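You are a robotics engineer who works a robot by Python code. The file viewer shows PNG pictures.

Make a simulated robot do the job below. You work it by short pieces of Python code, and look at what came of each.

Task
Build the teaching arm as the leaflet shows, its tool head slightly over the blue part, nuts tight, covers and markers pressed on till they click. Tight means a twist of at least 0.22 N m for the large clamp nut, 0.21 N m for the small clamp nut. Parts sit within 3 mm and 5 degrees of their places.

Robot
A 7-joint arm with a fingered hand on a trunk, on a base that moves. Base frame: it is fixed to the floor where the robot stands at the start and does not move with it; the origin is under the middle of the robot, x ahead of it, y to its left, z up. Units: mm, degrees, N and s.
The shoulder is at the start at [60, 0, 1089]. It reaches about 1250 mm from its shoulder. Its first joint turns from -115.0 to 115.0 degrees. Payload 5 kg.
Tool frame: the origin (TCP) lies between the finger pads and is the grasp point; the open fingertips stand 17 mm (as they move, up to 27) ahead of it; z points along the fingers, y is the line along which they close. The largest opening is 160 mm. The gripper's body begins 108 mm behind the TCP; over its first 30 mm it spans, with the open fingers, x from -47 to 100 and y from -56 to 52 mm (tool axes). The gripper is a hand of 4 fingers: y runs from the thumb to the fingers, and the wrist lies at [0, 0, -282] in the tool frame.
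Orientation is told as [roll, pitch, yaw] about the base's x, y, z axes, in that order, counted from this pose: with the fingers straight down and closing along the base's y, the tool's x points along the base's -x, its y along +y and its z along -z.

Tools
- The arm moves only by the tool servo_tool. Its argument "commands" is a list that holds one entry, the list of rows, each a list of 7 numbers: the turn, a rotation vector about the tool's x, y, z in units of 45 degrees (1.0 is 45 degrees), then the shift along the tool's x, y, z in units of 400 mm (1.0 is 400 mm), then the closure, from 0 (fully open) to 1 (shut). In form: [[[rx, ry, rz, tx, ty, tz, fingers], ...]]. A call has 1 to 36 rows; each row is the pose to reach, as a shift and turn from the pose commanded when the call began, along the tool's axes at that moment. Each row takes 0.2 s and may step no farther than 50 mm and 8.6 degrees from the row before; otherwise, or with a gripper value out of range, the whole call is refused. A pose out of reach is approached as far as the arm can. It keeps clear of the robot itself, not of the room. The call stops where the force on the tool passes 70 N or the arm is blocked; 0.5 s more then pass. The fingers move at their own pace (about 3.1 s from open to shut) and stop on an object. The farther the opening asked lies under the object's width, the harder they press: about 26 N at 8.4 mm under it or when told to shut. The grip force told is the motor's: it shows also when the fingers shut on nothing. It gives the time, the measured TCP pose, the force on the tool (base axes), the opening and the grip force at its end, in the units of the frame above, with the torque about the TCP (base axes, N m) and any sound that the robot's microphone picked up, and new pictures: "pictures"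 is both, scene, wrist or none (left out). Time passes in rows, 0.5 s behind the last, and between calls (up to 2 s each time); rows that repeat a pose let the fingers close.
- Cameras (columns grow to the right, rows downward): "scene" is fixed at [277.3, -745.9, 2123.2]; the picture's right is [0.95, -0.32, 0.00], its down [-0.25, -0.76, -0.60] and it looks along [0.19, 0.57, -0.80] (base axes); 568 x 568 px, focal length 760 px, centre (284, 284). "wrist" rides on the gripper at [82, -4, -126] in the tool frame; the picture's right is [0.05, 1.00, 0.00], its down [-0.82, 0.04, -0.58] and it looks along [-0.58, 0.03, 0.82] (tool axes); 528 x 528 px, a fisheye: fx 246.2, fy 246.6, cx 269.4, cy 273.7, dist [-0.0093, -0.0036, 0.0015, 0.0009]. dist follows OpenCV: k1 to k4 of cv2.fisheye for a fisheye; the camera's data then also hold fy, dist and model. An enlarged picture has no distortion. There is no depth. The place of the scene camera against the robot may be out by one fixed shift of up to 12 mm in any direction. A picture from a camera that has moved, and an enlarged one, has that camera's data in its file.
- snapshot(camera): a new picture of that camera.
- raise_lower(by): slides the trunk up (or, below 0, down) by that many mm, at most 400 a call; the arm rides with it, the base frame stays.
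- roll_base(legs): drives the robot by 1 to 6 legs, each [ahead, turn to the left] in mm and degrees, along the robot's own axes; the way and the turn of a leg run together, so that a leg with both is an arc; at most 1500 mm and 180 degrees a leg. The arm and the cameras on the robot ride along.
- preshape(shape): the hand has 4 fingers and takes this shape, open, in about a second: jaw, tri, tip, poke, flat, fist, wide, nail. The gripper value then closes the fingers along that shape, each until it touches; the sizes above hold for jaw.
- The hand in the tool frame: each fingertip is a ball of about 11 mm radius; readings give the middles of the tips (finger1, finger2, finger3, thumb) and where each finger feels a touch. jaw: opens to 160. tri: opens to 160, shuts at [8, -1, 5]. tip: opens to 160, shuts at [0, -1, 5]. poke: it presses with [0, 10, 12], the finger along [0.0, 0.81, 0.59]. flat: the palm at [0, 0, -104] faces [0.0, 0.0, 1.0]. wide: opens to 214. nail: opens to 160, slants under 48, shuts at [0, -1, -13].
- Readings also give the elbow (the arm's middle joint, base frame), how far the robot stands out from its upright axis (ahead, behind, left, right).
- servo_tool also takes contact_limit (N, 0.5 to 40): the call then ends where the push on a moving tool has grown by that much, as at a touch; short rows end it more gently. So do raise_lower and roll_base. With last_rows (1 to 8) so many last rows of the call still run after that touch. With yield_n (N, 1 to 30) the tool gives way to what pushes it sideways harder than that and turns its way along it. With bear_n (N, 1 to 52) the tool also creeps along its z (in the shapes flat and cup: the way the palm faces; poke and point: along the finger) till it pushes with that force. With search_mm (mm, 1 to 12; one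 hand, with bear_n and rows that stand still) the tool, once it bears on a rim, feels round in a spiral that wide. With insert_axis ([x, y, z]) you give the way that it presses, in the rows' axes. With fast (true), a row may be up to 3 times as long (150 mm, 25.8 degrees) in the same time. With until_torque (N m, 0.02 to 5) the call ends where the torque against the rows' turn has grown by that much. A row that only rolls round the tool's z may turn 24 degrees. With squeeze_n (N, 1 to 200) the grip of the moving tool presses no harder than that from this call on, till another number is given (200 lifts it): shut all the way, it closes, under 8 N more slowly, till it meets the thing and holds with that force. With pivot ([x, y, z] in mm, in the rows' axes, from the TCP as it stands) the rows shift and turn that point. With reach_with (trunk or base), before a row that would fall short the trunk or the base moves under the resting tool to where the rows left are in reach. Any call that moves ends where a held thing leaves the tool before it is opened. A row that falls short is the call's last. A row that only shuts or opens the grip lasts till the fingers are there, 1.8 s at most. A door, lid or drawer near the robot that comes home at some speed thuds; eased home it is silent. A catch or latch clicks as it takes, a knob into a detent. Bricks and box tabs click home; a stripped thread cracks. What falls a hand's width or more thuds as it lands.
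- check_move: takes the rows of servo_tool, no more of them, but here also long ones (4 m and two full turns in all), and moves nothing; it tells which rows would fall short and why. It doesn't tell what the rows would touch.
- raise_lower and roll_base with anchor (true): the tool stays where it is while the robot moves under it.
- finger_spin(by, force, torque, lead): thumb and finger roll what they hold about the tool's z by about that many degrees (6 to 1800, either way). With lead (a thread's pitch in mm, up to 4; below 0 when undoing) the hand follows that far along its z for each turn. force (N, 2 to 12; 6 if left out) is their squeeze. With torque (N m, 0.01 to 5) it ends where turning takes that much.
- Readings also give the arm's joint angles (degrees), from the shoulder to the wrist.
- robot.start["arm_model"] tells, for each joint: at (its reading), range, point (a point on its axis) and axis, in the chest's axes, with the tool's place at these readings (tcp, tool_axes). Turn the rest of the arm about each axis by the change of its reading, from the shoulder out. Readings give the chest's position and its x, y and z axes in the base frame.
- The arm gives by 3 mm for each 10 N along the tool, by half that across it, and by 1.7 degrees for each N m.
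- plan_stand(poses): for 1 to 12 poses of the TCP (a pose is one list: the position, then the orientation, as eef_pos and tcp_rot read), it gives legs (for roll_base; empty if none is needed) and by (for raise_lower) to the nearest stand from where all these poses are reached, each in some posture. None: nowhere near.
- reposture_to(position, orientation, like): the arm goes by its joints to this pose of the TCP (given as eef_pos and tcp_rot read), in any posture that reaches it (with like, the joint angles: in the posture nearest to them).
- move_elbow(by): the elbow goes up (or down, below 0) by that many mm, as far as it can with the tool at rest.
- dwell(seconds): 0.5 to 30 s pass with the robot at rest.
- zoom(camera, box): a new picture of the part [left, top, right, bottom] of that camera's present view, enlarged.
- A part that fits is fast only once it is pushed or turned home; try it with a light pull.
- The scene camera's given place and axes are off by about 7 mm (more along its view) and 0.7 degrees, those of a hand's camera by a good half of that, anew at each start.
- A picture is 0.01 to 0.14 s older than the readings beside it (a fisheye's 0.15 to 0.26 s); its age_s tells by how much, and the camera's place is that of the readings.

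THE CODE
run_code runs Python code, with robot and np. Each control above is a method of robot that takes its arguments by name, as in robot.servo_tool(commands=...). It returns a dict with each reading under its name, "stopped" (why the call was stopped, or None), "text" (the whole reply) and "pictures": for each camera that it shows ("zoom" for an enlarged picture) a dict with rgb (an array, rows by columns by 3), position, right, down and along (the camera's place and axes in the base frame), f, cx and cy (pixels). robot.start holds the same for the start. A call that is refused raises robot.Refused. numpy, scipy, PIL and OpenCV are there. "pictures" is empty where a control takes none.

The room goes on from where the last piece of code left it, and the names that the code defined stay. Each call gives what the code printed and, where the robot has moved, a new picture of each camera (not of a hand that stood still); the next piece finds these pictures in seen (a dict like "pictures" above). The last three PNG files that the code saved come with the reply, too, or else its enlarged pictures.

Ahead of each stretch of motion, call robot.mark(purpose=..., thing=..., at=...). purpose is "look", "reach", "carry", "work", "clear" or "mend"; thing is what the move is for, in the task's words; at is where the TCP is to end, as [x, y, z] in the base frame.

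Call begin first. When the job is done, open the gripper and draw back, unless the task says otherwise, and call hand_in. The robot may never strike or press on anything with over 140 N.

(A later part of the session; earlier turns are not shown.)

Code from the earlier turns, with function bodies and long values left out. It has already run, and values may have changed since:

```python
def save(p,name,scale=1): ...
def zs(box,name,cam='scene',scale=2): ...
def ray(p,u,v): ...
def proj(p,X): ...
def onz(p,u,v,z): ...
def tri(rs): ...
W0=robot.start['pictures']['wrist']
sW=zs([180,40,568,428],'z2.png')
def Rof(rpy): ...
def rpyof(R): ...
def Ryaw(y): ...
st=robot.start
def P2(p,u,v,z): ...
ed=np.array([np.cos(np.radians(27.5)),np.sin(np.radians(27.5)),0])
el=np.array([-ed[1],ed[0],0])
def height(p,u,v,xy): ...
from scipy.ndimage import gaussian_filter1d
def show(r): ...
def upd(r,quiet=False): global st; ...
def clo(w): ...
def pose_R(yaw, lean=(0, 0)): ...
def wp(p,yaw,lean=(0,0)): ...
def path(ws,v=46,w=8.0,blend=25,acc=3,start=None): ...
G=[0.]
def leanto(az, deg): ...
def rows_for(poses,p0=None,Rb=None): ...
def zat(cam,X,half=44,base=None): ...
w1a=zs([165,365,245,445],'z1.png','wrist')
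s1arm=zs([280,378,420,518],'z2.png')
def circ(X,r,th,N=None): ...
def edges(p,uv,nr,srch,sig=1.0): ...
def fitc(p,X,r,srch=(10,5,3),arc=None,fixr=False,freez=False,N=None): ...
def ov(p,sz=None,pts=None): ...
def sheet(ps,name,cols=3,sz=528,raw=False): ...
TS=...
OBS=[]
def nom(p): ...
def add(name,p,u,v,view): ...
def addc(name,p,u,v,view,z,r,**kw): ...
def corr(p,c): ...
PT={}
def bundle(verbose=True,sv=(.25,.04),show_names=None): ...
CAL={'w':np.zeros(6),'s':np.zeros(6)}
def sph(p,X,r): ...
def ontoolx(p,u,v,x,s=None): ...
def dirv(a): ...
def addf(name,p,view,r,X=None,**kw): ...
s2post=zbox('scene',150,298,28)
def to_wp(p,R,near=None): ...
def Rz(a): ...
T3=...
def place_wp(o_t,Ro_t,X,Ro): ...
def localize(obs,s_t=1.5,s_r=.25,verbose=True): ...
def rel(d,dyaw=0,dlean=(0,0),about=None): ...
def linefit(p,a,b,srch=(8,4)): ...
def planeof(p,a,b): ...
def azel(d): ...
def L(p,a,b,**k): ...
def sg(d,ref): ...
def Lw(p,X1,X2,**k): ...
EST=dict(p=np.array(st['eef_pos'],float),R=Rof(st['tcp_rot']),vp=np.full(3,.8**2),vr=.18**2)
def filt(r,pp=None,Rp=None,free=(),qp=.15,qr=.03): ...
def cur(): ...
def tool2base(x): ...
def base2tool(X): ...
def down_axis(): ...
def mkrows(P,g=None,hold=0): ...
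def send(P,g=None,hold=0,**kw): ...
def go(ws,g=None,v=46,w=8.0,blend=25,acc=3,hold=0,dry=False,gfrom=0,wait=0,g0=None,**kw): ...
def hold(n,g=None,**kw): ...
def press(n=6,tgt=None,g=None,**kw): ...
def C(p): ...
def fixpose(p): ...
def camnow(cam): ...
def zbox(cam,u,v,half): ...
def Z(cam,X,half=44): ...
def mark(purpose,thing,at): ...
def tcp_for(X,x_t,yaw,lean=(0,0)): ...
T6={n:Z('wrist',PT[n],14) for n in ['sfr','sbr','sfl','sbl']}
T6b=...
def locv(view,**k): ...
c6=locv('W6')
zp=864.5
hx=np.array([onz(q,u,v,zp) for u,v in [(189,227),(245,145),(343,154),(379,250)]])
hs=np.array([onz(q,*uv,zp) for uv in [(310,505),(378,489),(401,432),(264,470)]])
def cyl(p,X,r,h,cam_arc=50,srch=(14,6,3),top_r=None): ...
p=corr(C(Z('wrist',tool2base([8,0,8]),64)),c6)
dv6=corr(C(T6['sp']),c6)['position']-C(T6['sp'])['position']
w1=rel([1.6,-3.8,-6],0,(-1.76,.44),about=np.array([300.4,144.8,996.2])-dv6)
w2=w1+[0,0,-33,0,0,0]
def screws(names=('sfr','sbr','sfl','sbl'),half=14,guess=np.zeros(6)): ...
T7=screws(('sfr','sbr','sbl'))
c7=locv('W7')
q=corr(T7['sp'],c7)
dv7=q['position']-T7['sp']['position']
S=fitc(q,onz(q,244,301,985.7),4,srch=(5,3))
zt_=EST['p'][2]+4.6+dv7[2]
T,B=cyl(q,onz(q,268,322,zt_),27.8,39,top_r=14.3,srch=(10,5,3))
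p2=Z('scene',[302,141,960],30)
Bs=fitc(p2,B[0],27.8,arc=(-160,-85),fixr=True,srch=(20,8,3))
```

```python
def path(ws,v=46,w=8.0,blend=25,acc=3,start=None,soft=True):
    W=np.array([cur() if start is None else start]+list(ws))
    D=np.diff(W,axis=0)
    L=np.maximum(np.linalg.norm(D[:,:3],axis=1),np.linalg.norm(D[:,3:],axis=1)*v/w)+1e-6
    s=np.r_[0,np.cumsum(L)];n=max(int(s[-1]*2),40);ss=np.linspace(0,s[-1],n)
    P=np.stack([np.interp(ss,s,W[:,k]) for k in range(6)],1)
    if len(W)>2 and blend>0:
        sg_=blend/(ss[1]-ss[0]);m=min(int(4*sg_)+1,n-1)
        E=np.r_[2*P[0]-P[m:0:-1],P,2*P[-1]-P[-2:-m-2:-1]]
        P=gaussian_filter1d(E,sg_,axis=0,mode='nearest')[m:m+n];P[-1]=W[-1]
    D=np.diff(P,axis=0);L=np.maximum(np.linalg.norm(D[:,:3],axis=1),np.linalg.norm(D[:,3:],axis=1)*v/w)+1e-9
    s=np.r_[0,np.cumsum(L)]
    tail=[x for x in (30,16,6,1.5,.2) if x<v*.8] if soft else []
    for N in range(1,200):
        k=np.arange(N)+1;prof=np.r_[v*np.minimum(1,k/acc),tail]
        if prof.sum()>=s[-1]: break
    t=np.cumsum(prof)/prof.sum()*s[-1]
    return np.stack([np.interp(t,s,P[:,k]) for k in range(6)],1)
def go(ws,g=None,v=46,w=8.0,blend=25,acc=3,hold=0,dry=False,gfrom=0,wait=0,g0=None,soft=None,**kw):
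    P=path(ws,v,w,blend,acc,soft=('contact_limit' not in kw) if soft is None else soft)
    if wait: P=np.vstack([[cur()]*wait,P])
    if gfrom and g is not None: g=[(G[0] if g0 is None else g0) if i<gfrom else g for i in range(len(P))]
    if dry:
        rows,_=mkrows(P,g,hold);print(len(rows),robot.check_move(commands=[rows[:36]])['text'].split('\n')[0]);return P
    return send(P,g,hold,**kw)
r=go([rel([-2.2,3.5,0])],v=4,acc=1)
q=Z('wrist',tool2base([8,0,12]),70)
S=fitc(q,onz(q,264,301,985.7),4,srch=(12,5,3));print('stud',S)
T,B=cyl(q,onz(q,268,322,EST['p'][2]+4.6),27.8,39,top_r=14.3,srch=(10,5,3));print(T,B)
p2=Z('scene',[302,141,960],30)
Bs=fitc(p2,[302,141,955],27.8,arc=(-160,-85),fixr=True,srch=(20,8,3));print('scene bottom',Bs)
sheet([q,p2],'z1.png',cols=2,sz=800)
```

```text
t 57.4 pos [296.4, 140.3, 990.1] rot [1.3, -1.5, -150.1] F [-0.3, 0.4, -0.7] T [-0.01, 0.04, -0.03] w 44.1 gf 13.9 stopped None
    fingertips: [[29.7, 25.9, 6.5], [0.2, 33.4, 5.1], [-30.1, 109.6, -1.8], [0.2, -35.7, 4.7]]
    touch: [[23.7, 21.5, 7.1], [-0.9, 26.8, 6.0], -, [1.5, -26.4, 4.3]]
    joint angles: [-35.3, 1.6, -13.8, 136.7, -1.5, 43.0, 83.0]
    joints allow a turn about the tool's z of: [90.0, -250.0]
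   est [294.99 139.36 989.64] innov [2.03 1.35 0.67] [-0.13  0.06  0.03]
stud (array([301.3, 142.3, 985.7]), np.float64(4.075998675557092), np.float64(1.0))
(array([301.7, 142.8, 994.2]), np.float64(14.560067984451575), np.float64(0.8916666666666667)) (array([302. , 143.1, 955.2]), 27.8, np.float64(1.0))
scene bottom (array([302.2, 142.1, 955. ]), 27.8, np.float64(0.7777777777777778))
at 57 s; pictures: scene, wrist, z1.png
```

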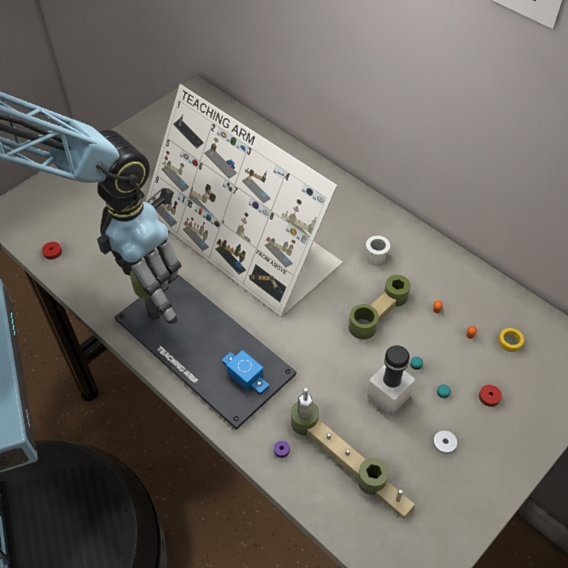

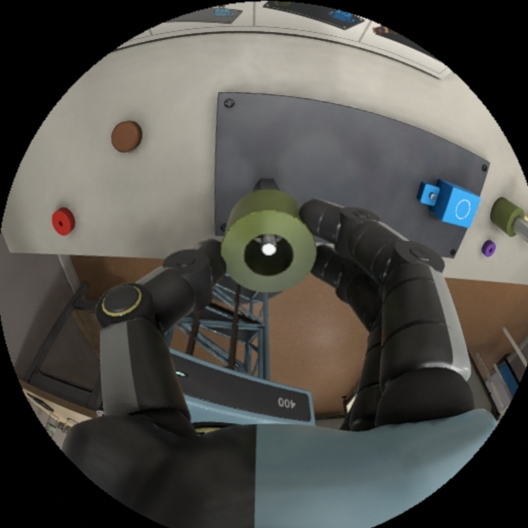

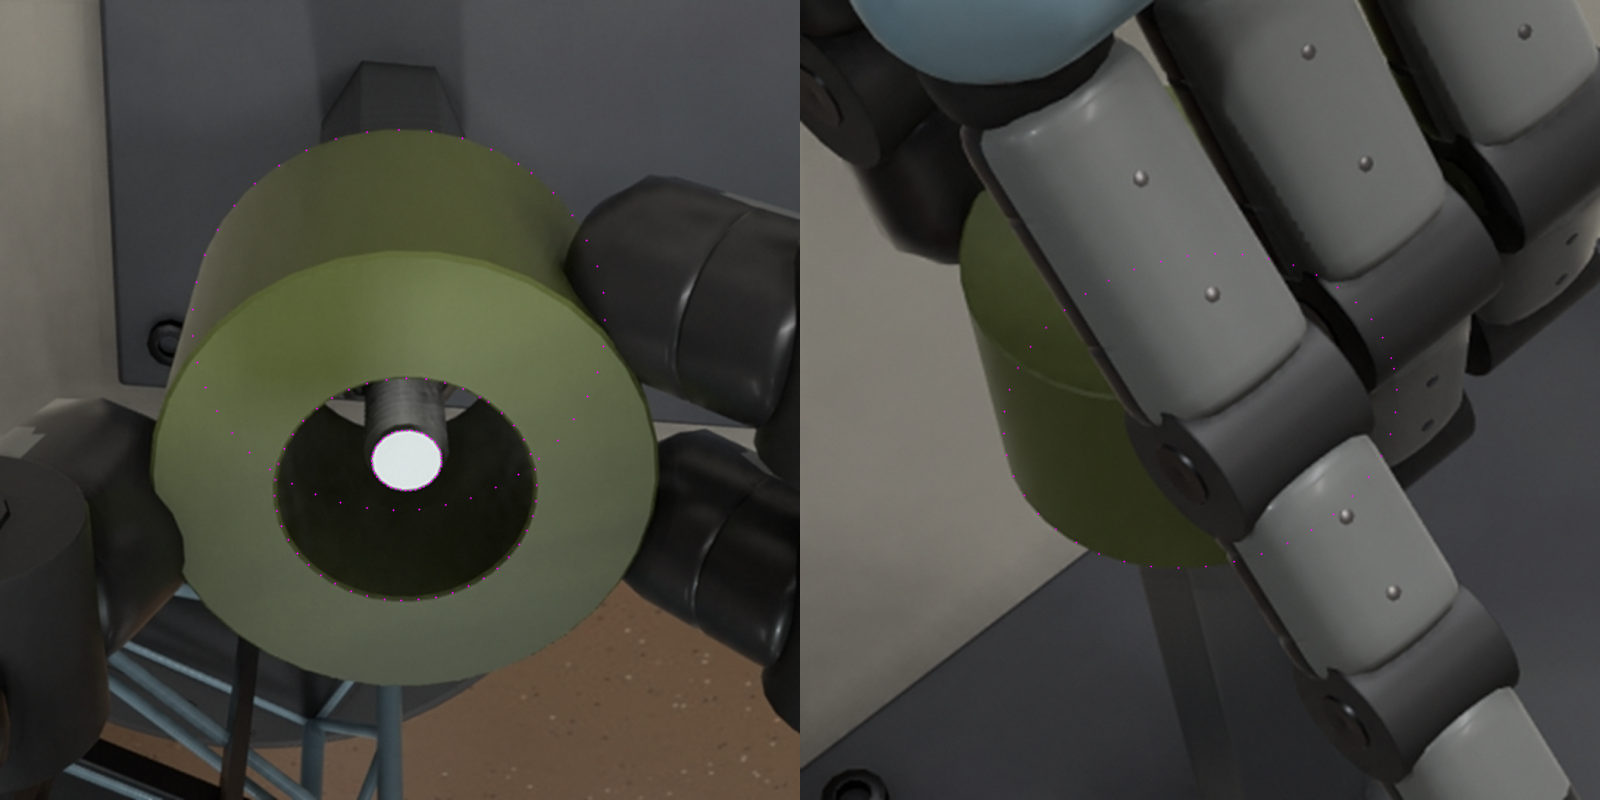

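```python
mark('work','green spacer',[295,139,899])
r=go([rel([-.3,-.5,-2]),rel([-.3,-.5,-95])],v=8,acc=4,blend=0,contact_limit=8)
p2=Z('scene',[302,141,EST['p'][2]],40);q=Z('wrist',tool2base([8,0,12]),70);sheet([q,p2],'z1.png',cols=2,sz=700)
```

```text
t 62.2 pos [294.9, 138.5, 898.7] rot [1.1, -1.5, -150.0] F [0.9, 0.1, 1.7] T [0.05, 0.03, 0.01] w 42.9 gf 14.1 stopped stopped in row 14: the force on the tool changed by as much as was asked; the commanded pose now lies on the row's line, as far along as the tool got
    fingertips: [[29.9, 25.1, 5.6], [0.2, 33.4, 5.1], [-30.1, 106.2, 0.3], [0.2, -35.7, 4.7]]
    touch: [[24.5, 19.6, 6.0], [-0.6, 26.1, 6.4], -, [1.1, -25.8, 4.7]]
    joint angles: [-35.8, 12.1, -15.4, 140.7, 3.8, 29.0, 77.8]
    joints allow a turn about the tool's z of: [160.0, -320.0]
    stopped in row 14: the force on the tool changed by as much as was asked; the commanded pose now lies on the row's line, as far along as the tool got
   est [294.75 138.76 898.7 ] innov [ 0.21 -0.36  0.02] [0.08 0.15 0.11]
at 62 s; pictures: scene, wrist, z1.png
```

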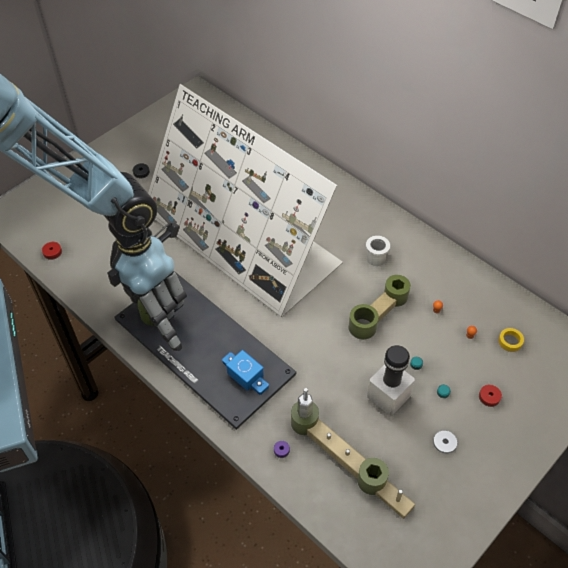

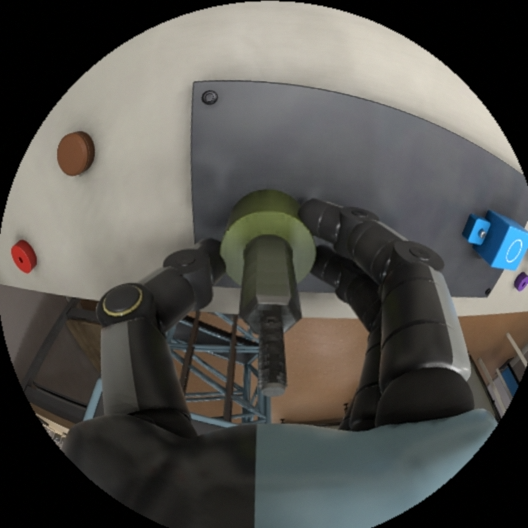

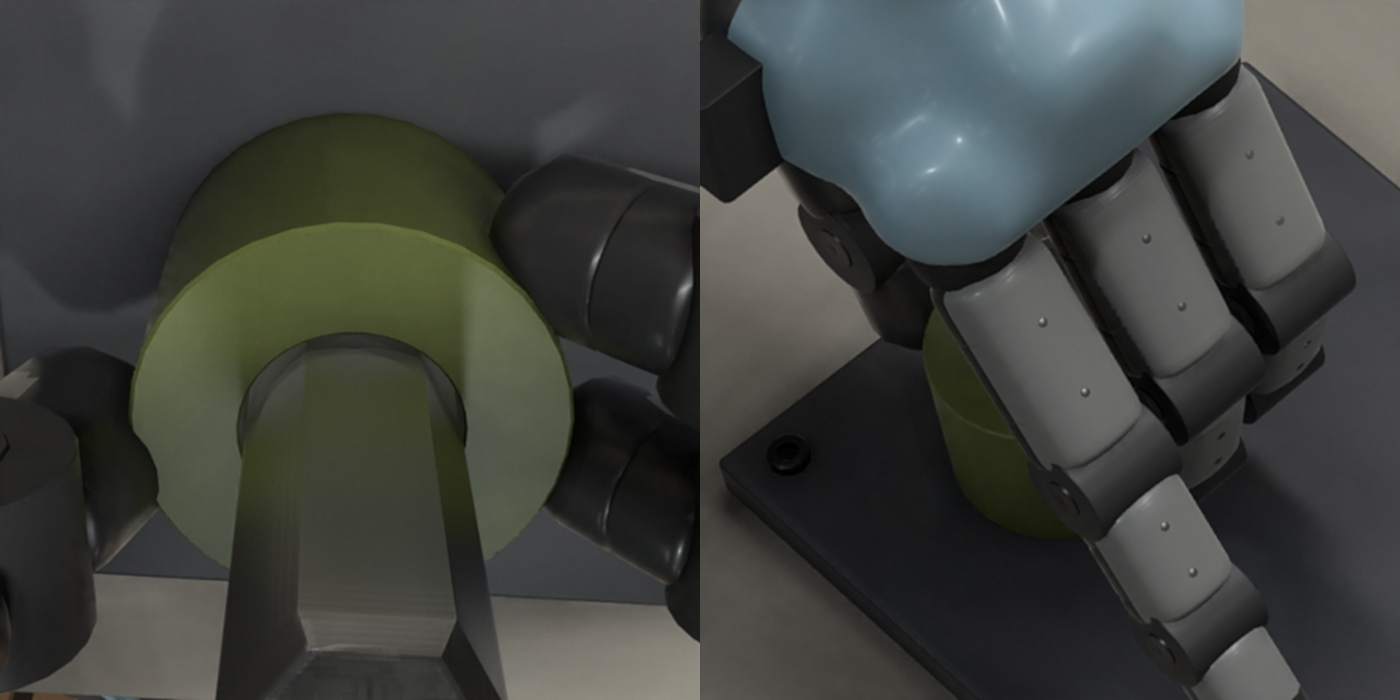

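```python
q=C(w1a);zt=853.0
RA=fitc(q,P2(q,459,265,zt+7),24.3,srch=(8,4));RB_=fitc(q,P2(q,688,586,zt+7),24.3,srch=(8,4));WA=fitc(q,P2(q,452,486,zt+5),21,srch=(8,4));print(RA,RB_,WA)
mark('clear','green spacer',[295,139,1010])
r=hold(1,clo(72))
c0=cur();yR=27
ws=[c0+[0,0,120,0,0,0],wp([400,230,1165],-75),wp([640,445,1165],10),wp([RA[0][0],RA[0][1],1090],yR),wp([RA[0][0],RA[0][1],965],yR)]
P=go(ws,dry=True);print(np.c_[P[:,:4],P[:,:3]@ed][::2])
```

```text
(array([675.4, 470.3, 860. ]), np.float64(24.076845837955645), np.float64(0.8916666666666666)) (array([497.9, 563.9, 860. ]), np.float64(24.994507074693278), np.float64(0.9)) (array([581.1, 588.3, 858. ]), np.float64(21.10097256845424), np.float64(0.9416666666666667))
t 63.7 pos [294.8, 138.6, 898.5] rot [1.2, -1.5, -150.0] F [0.7, 1.0, 0.2] T [0.02, -0.01, 0.01] w 71.4 gf 0.0 stopped None
    mean force: [0.19, 0.21, 0.72]
    fingertips: [[30.0, 45.2, 5.2], [0.1, 47.6, 7.0], [-30.1, 122.7, -13.0], [-0.7, -49.1, 3.2]]
    joint angles: [-35.9, 12.1, -15.4, 140.7, 3.6, 28.9, 78.0]
    joints allow a turn about the tool's z of: [160.0, -320.0]
32 every row is in reach
[[ 294.7  138.8  913.9 -150.1  325.5]
 [ 295.2  139.1  990.1 -149.8  326.1]
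 [ 313.9  155.3 1045.2 -136.5  350.1]
 [ 336.1  174.6 1076.2 -120.6  378.8]
 [ 358.4  193.9 1107.2 -104.7  407.4]
 [ 380.7  213.2 1138.1  -88.8  436.1]
 [ 407.2  236.4 1163.3  -72.9  470.3]
 [ 450.8  275.5 1165.   -57.   527. ]
 [ 495.6  315.7 1165.   -41.1  585.4]
 [ 540.5  355.9 1165.   -25.2  643.7]
 [ 585.4  396.  1165.    -9.4  702.1]
 [ 629.8  435.7 1162.7    6.5  759.8]
 [ 665.8  463.4 1108.1   22.4  804.6]
 [ 675.4  470.3 1018.3   27.   816.2]
 [ 675.4  470.3  972.6   27.   816.2]
 [ 675.4  470.3  965.2   27.   816.2]]
at 64 s; pictures: scene, wrist
```

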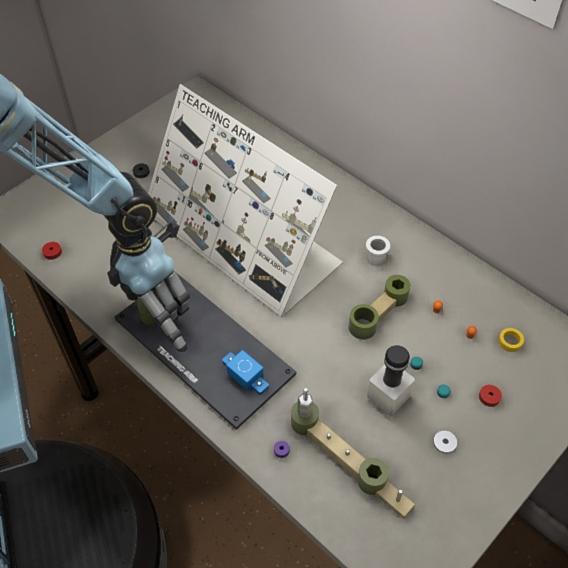

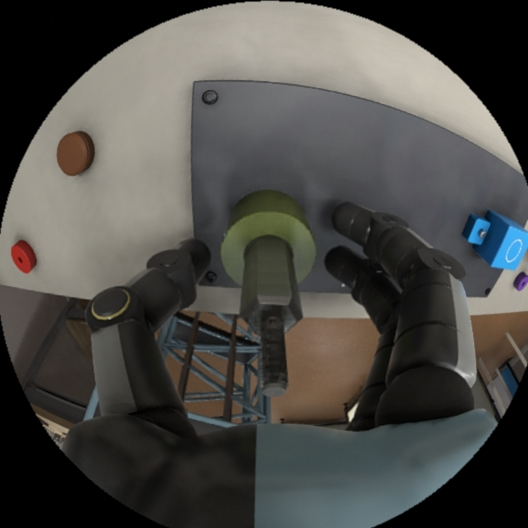

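```python
W3f=C(robot.start['pictures']['wrist']);n3=nom(T3['sfr']);W3f=dict(W0);W3f.update({k:n3[k] for k in('position','right','down','along')});W3f=C(W3f)
tr=tri([ray(C(sW),459/2,428/2),ray(W3f,7,341)]);print(tr,tr[0]@ed,tr[0]@el)
if tr[0][2]<1130:
    mark('reach','orange ring',[RA[0][0],RA[0][1],868])
    r=go(ws)
    upd(robot.preshape(shape='nail'));G[0]=0
    pA=Z('wrist',RA[0],40);pWa=Z('wrist',WA[0],30);pRB=Z('wrist',RB_[0],30);sheet([pA,pWa,pRB],'z1.png')
```

```text
(array([ 680. ,  144.7, 1095.6]), [0.8, 0.8]) 669.9887634099915 -185.60457783230393
t 70.2 pos [675.7, 470.4, 965.8] rot [-0.3, -0.3, 26.9] F [0.6, -0.8, 0.1] T [0.02, 0.0, -0.02] w 71.4 gf 0.1 stopped None
    fingertips: [[30.0, 45.2, 5.2], [0.1, 47.6, 7.0], [-30.6, 123.5, -14.0], [-0.7, -49.1, 3.2]]
    joint angles: [-30.3, 53.7, 4.0, 54.5, -3.7, 71.7, -82.9]
    joints allow a turn about the tool's z of: [280.0, -100.0]
   est [675.57 470.35 965.56] innov [0.33 0.12 0.8 ] [-0.13 -0.4  -0.1 ]
t 71.1 pos [675.5, 470.5, 966.1] rot [-0.2, -0.3, 26.9] F [-0.3, -0.5, -0.7] T [0.02, 0.02, -0.02] w 159.8 gf 0.0 stopped None
    fingertips: [[29.9, 121.1, -12.2], [-0.1, 90.8, 7.1], [-30.6, 123.5, -14.0], [0.6, -90.2, 4.7]]
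    joint angles: [-30.3, 53.6, 4.0, 54.5, -3.6, 71.7, -82.9]
at 71 s; pictures: scene, wrist, z1.png
```

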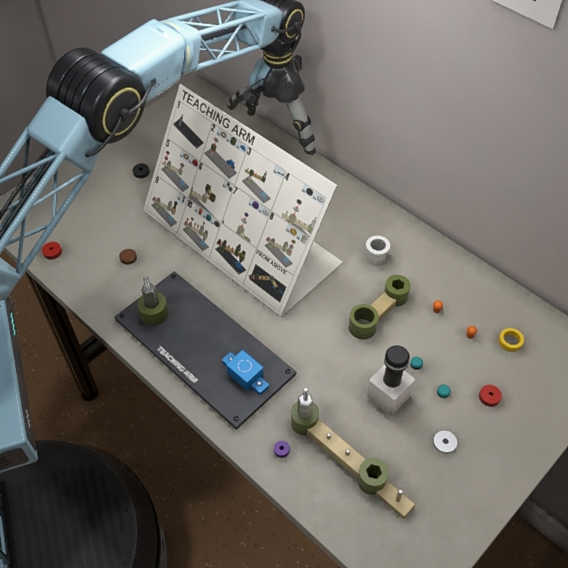

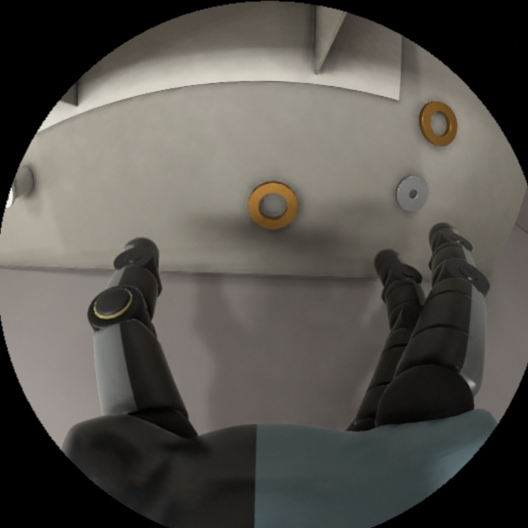

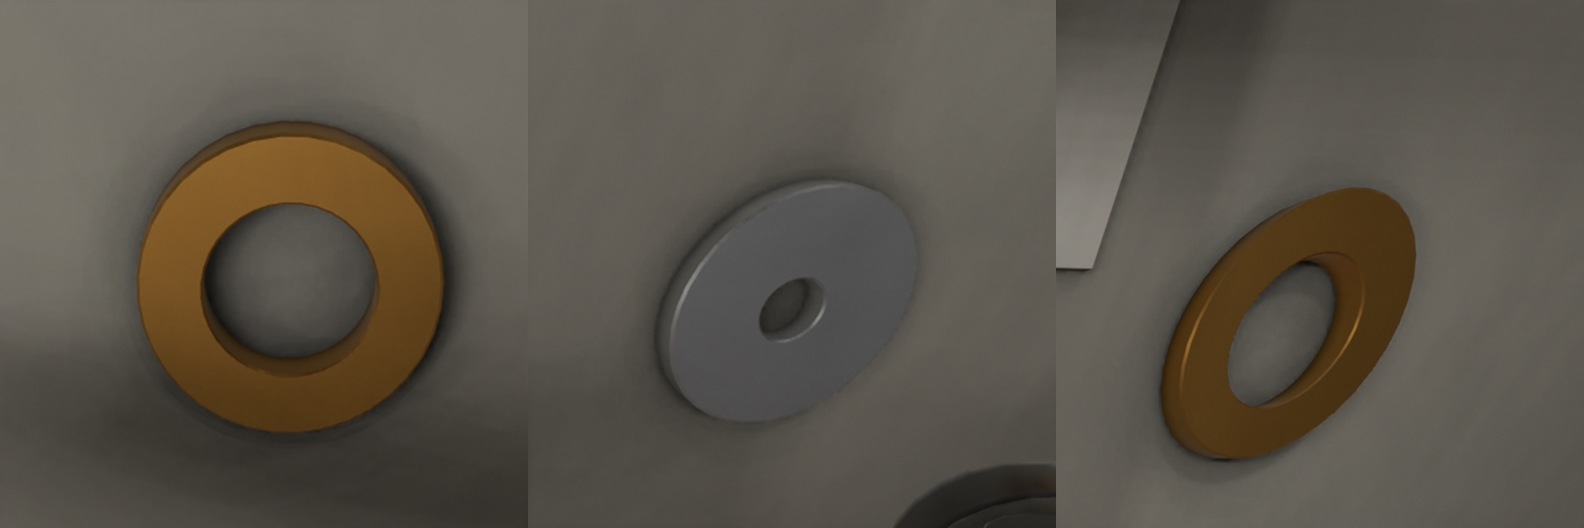

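```python
def disc(p,uv,ri,ro,h,z0=853.0,srch=(10,5,3)):
    """ring lying at z0: top circles, and thickness from the outer silhouette's bottom rim"""
    X=onz(p,*uv,z0+h);az=np.degrees(np.arctan2(*(p['position']-X)[[1,0]]))
    I=fitc(p,X,ri,arc=(az-80,az+80),srch=srch);O=fitc(p,I[0],ro,arc=(az+90,az+270),srch=srch)
    I2=fitc(p,O[0],I[1],srch=(3,2));
    B=fitc(p,O[0]-[0,0,h],O[1],arc=(az-70,az+70),fixr=True,srch=srch)
    d=(B[0]-O[0])@dirv(az);tn=np.linalg.norm((p['position']-X)[:2])/(p['position']-X)[2]
    with np.printoptions(precision=2): print('in',I[0],round(I[1],2),round(I2[1],2),'out',O[0],round(O[1],2),'thick',round(h+d/tn,2),round(I[2],2),round(O[2],2),round(B[2],2))
    return O[0],O[1]
A_=disc(pA,(290,288),14,24.5,8);B_=disc(pRB,(243,323),14,24.5,8);W_=disc(pWa,(264,309),5.5,21,5)
p=C(TS['washer']);p['_ov']=[];disc(p,(290.8,286.6),5.7,21,5)
q=C(s1arm)
e=[onz(q,u/2,v/2,947) for u,v in [(143,167),(162,223),(222,226),(269,190),(250,133)]];print(np.array(e),np.linalg.norm(e[0]-e[3]),np.linalg.norm(e[1]-e[4]))
sheet([pA,pWa,pRB],'z1.png')
```

```text
in [674.72 475.29 861.  ] 14.46 14.49 out [674.47 475.06 861.  ] 24.82 thick 6.85 1.0 1.0 0.77
in [495.02 572.26 861.  ] 14.14 14.17 out [494.95 572.28 861.  ] 24.82 thick 7.5 0.98 1.0 1.0
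in [578.99 597.04 858.  ] 5.63 5.43 out [579.01 596.67 858.  ] 20.82 thick 5.57 1.0 0.81 0.81
in [ 729.61 -292.57  858.  ] 5.68 5.7 out [ 729.6  -292.58  858.  ] 20.47 thick 3.02 1.0 1.0 0.56
[[ 492.1 -170.8  947. ]
 [ 491.5 -184.6  947. ]
 [ 503.2 -189.4  947. ]
 [ 515.5 -184.7  947. ]
 [ 516.4 -170.6  947. ]] 27.123768375649526 28.525412450582007
at 71 s; pictures: z1.png
```

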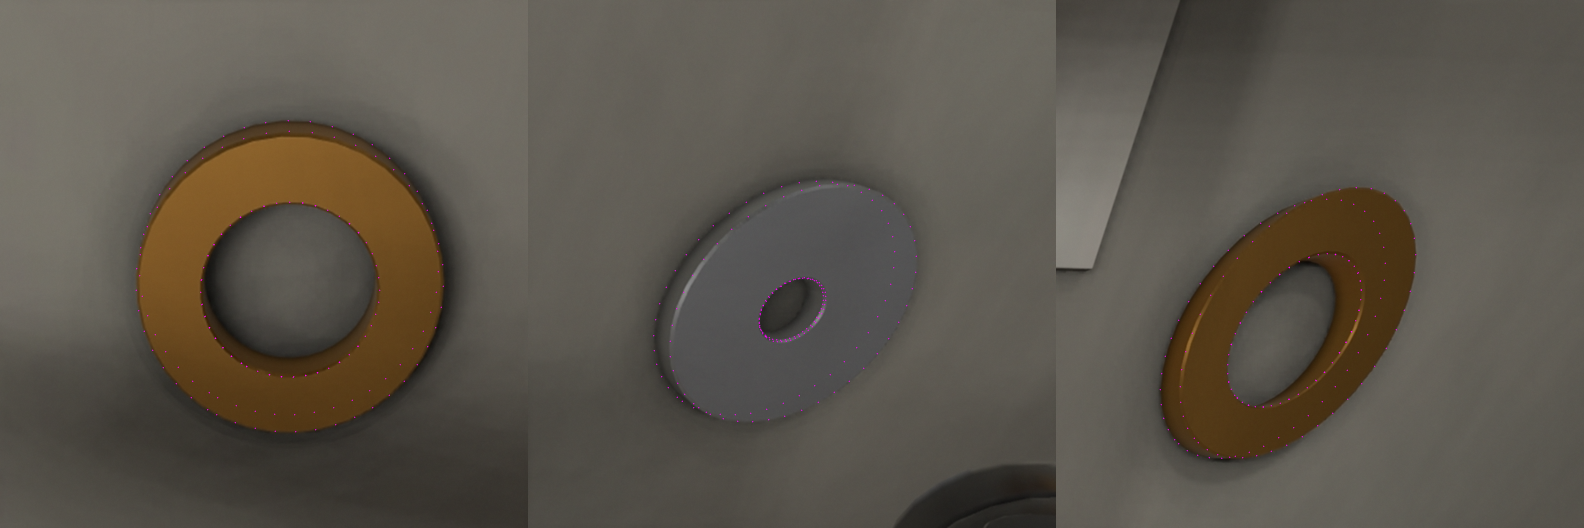

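```python
gA=tcp_for([A_[0][0],A_[0][1],884],[0,-1,0],yR)
r=go([gA],g=clo(60),v=10,acc=2)
q=Z('wrist',A_[0],70);A2=disc(q,proj(q,A_[0])[0],14.4,24.8,7.5,srch=(14,6,3));print(base2tool(A2[0]));save(ov(q),'z1.png')
```

```text
t 73.9 pos [673.3, 475.6, 883.8] rot [0.1, 0.2, 27.1] F [0.5, 0.1, 0.1] T [0.0, 0.04, 0.01] w 60.6 gf 0.1 stopped None
    fingertips: [[30.2, 124.2, -15.5], [-1.0, 39.2, -1.8], [-29.0, 124.3, -14.8], [0.0, -41.8, -4.4]]
    joint angles: [-30.3, 57.8, 4.5, 56.9, -4.0, 65.6, -82.3]
    joints allow a turn about the tool's z of: [280.0, -100.0]
   est [673.72 475.81 883.91] innov [-0.72 -0.35 -0.2 ] [-0.    0.22  0.1 ]
in [676.17 475.02 860.5 ] 14.12 14.26 out [676.1 475.  860.5] 24.93 thick 6.94 0.96 1.0 0.9
[-1.8 -1.8 23.4]
at 74 s; pictures: scene, wrist, z1.png
```

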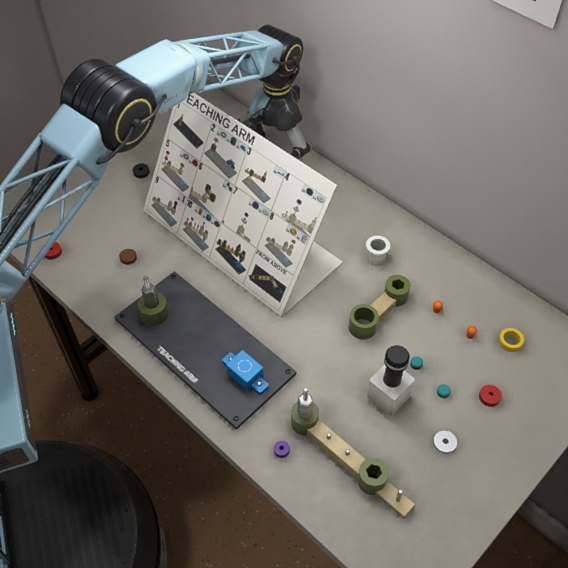

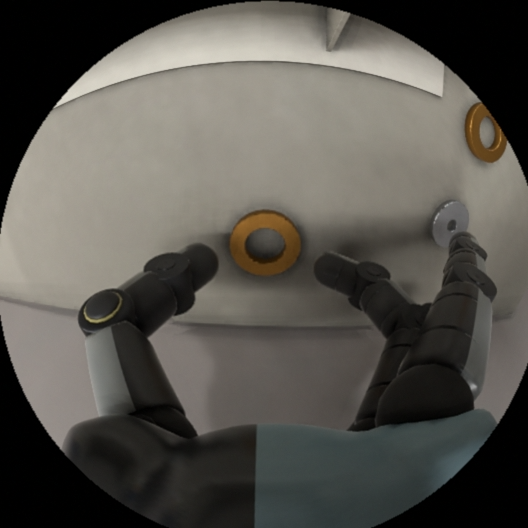

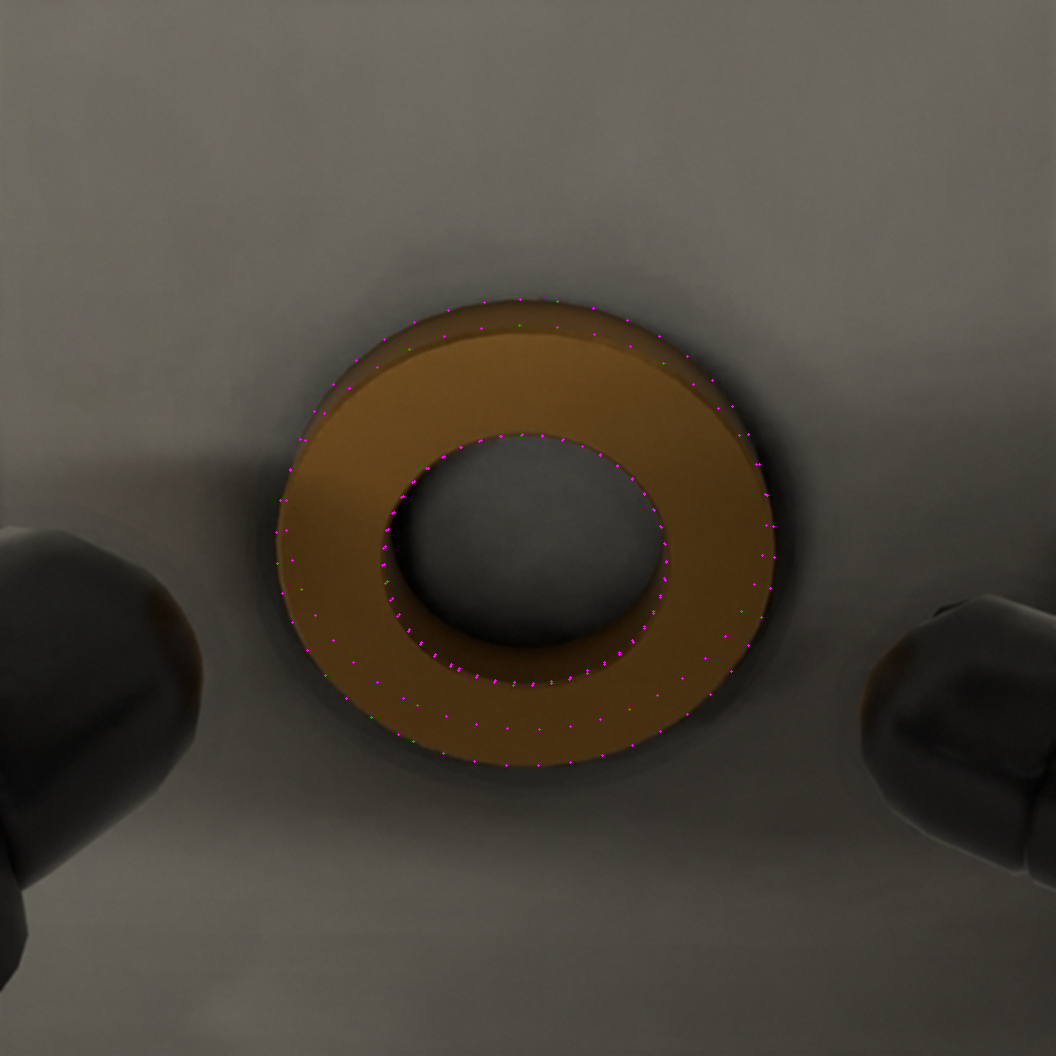

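```python
gA=tcp_for([A2[0][0],A2[0][1],868],[0,-1.2,0],yR)
r=go([gA,gA-[0,0,18,0,0,0]],g=clo(55),v=5,acc=1,blend=0,contact_limit=3)
def tipview(X,half=60):
    q=Z('wrist',X,half);ft=np.array(st['fingertips'],float)
    q['_ov']=[(sph(q,tool2base([0,*t[1:]]),11),None) for t in ft[[1,3]]];return q
q=tipview(tool2base([0,0,0]),84);A3=disc(q,proj(q,A2[0])[0],14.4,24.8,7.5,srch=(14,6,3));print(base2tool(A3[0]));save(ov(q),'z1.png')
```

```text
t 75.9 pos [675.8, 478.2, 855.5] rot [0.0, 0.2, 27.1] F [-0.6, -0.5, 1.0] T [-0.03, -0.02, -0.02] w 55.1 gf 0.1 stopped stopped in row 7: the force on the tool changed by as much as was asked; the commanded pose now lies on the row's line, as far along as the tool got
    fingertips: [[30.2, 124.2, -15.5], [-0.3, 38.0, -6.8], [-30.3, 122.6, -12.8], [0.0, -39.9, -8.2]]
    touch: [-, -, -, [-3.6, -35.9, 5.8]]
    joint angles: [-30.3, 59.6, 4.5, 56.8, -4.3, 63.9, -82.2]
    joints allow a turn about the tool's z of: [170.0, -100.0]
    stopped in row 7: the force on the tool changed by as much as was asked; the commanded pose now lies on the row's line, as far along as the tool got
   est [675.63 476.73 855.5 ] innov [ 0.25  2.13 -0.  ] [-0.09  0.18  0.1 ]
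in [675.27 474.54 860.5 ] 13.93 14.09 out [675.3  474.53 860.5 ] 24.7 thick 7.04 0.96 1.0 0.9
[ 1.3 -1.8 -5. ]
at 76 s; pictures: scene, wrist, z1.png
```

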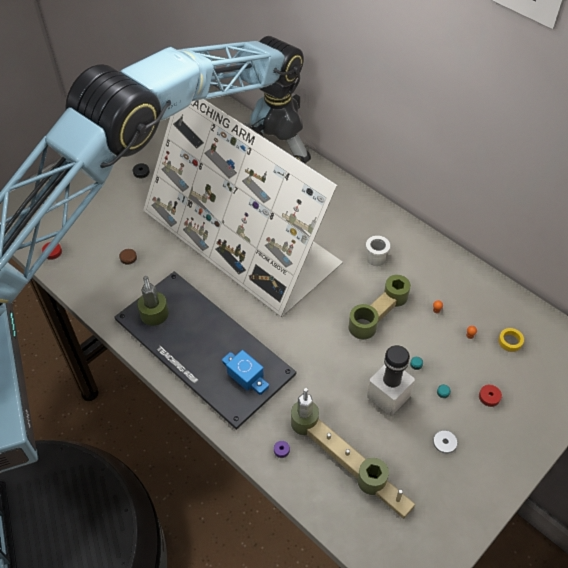

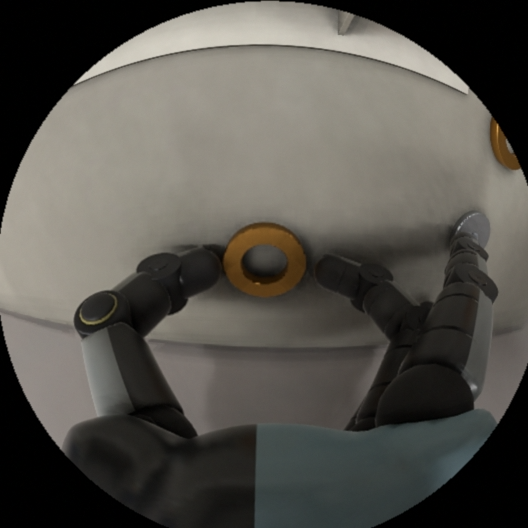

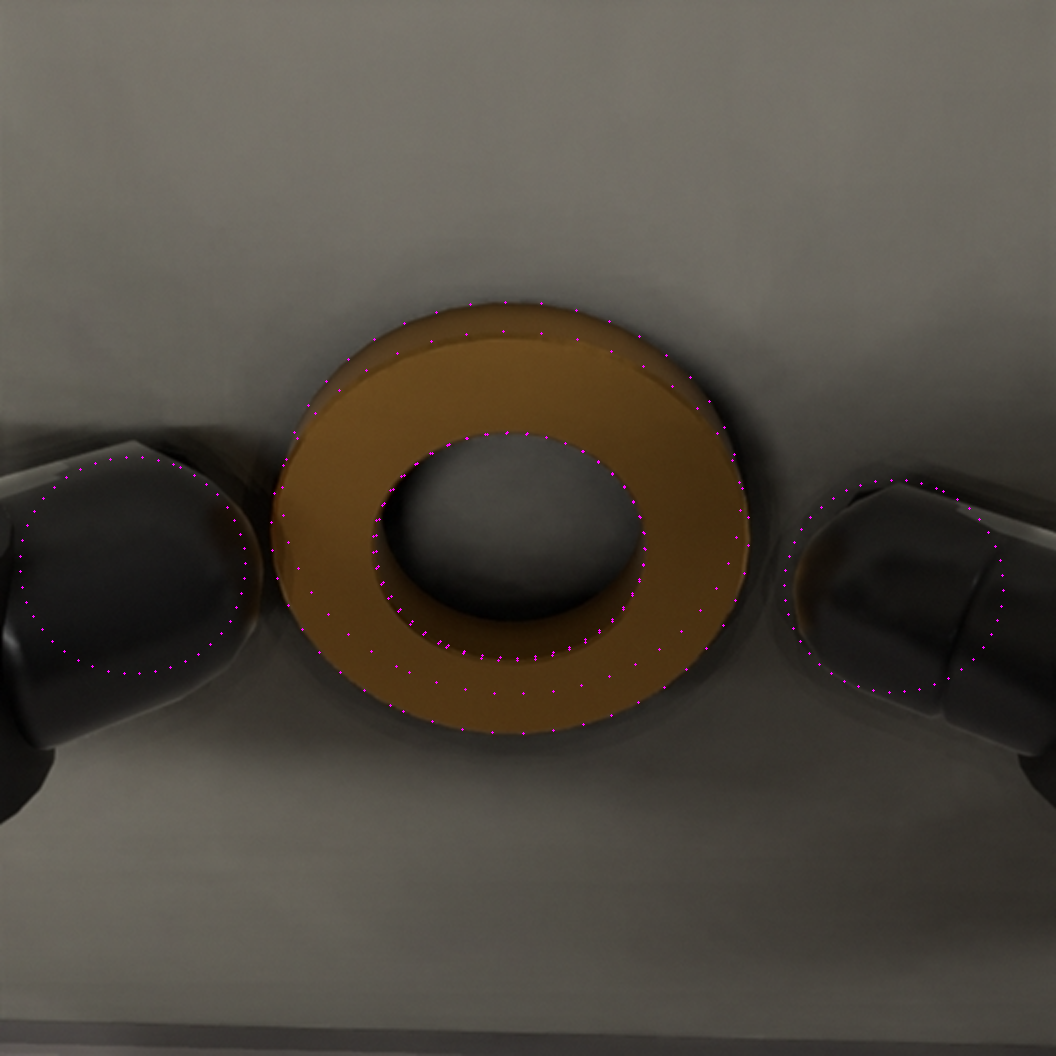

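```python
r=send([cur()]*6,[clo(51.3)]*4+[1,1],bear_n=3,squeeze_n=6)
q=tipview(tool2base([0,0,0]),84);pA4=q;A4=disc(q,proj(q,A3[0])[0],14.2,24.8,7.5,z0=852,srch=(18,6,3));print(base2tool(A4[0]));save(ov(q),'z1.png')
```

```text
t 78.0 pos [674.5, 479.2, 854.0] rot [1.1, 0.2, 27.0] F [-1.6, 2.8, 5.6] T [0.53, 0.32, -0.06] w 37.5 gf 6.1 stopped None
    mean force: [-0.24, 0.63, 1.81]
    fingertips: [[29.6, 109.9, -3.1], [-0.3, 28.8, -12.5], [-30.1, 110.3, -3.3], [0.2, -31.2, -14.1]]
    touch: [[29.5, 110.3, 5.4], [5.5, 23.0, -2.0], [-30.5, 109.5, 6.4], [-6.6, -24.2, -1.7]]
    joint angles: [-29.9, 59.7, 5.1, 56.9, -3.8, 63.5, -82.5]
    joints allow a turn about the tool's z of: [170.0, -100.0]
   est [675.34 477.37 854.  ] innov [-1.13  2.47 -1.5 ] [ 0.91  0.64 -0.03]
in [674.66 477.24 859.5 ] 14.13 13.72 out [678.35 479.03 859.5 ] 21.41 thick 12.69 0.98 0.52 0.4
[-3.4  0.1 -5.5]
at 78 s; pictures: scene, wrist, z1.png
```

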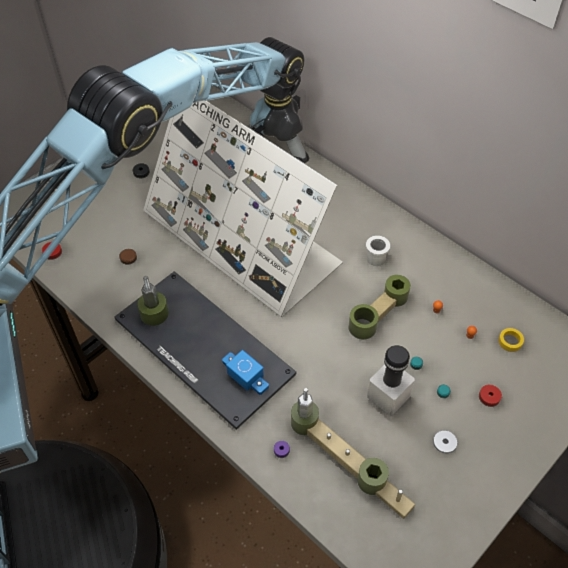

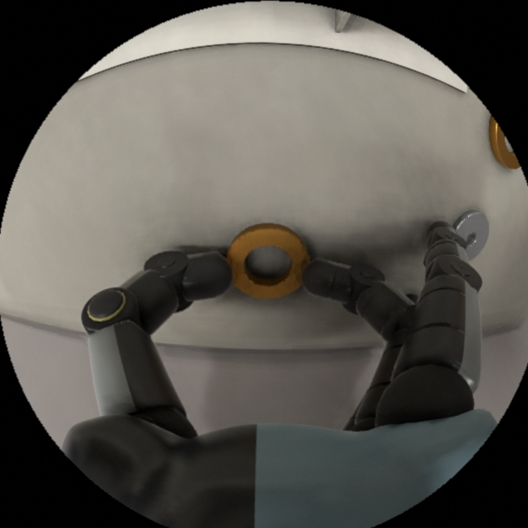

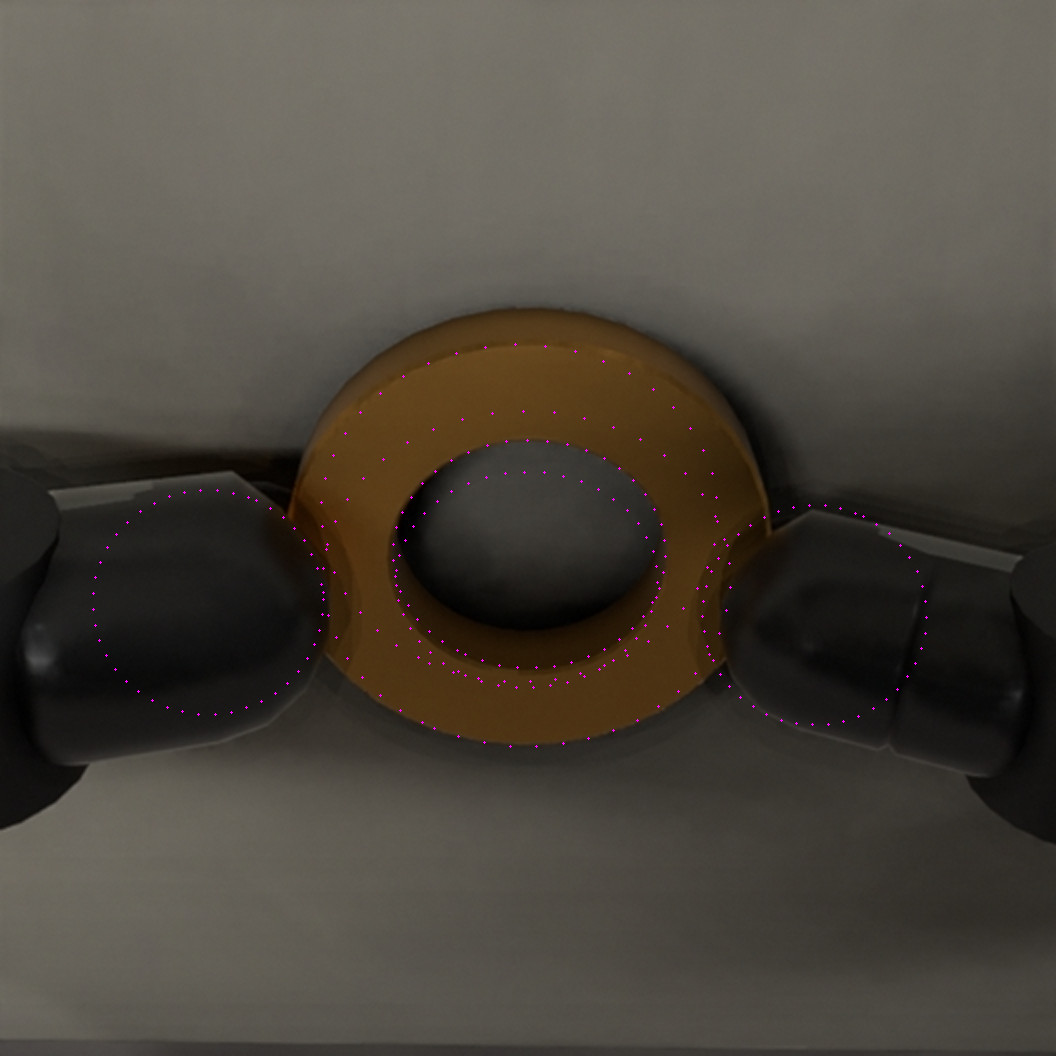

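```python
EST.update(p=np.array([675.6,476.7,853.5]),R=Ryaw(27))
mark('carry','orange ring',[302,141,906])
r=go([rel([0,0,45])],v=9,acc=2)
q=tipview(tool2base([0,0,0]),84);pA5=q;save(ov(q),'z1.png')
```

```text
t 80.1 pos [676.8, 477.0, 894.5] rot [0.0, 0.1, 26.9] F [0.6, 0.0, -2.2] T [0.01, 0.0, 0.0] w 37.8 gf 6.0 stopped None
    fingertips: [[30.4, 99.5, 3.2], [-0.3, 28.8, -12.5], [-29.2, 99.6, 3.2], [0.2, -31.2, -14.1]]
    touch: [-, [5.0, 23.2, -2.6], -, [-6.3, -23.3, -1.9]]
    joint angles: [-30.0, 57.5, 4.9, 55.8, -4.4, 67.0, -82.2]
    joints allow a turn about the tool's z of: [170.0, -100.0]
   est [675.88 476.77 896.46] innov [ 1.2  0.3 -4. ] [-0.05  0.09 -0.1 ]
at 80 s; pictures: scene, wrist, z1.png
```

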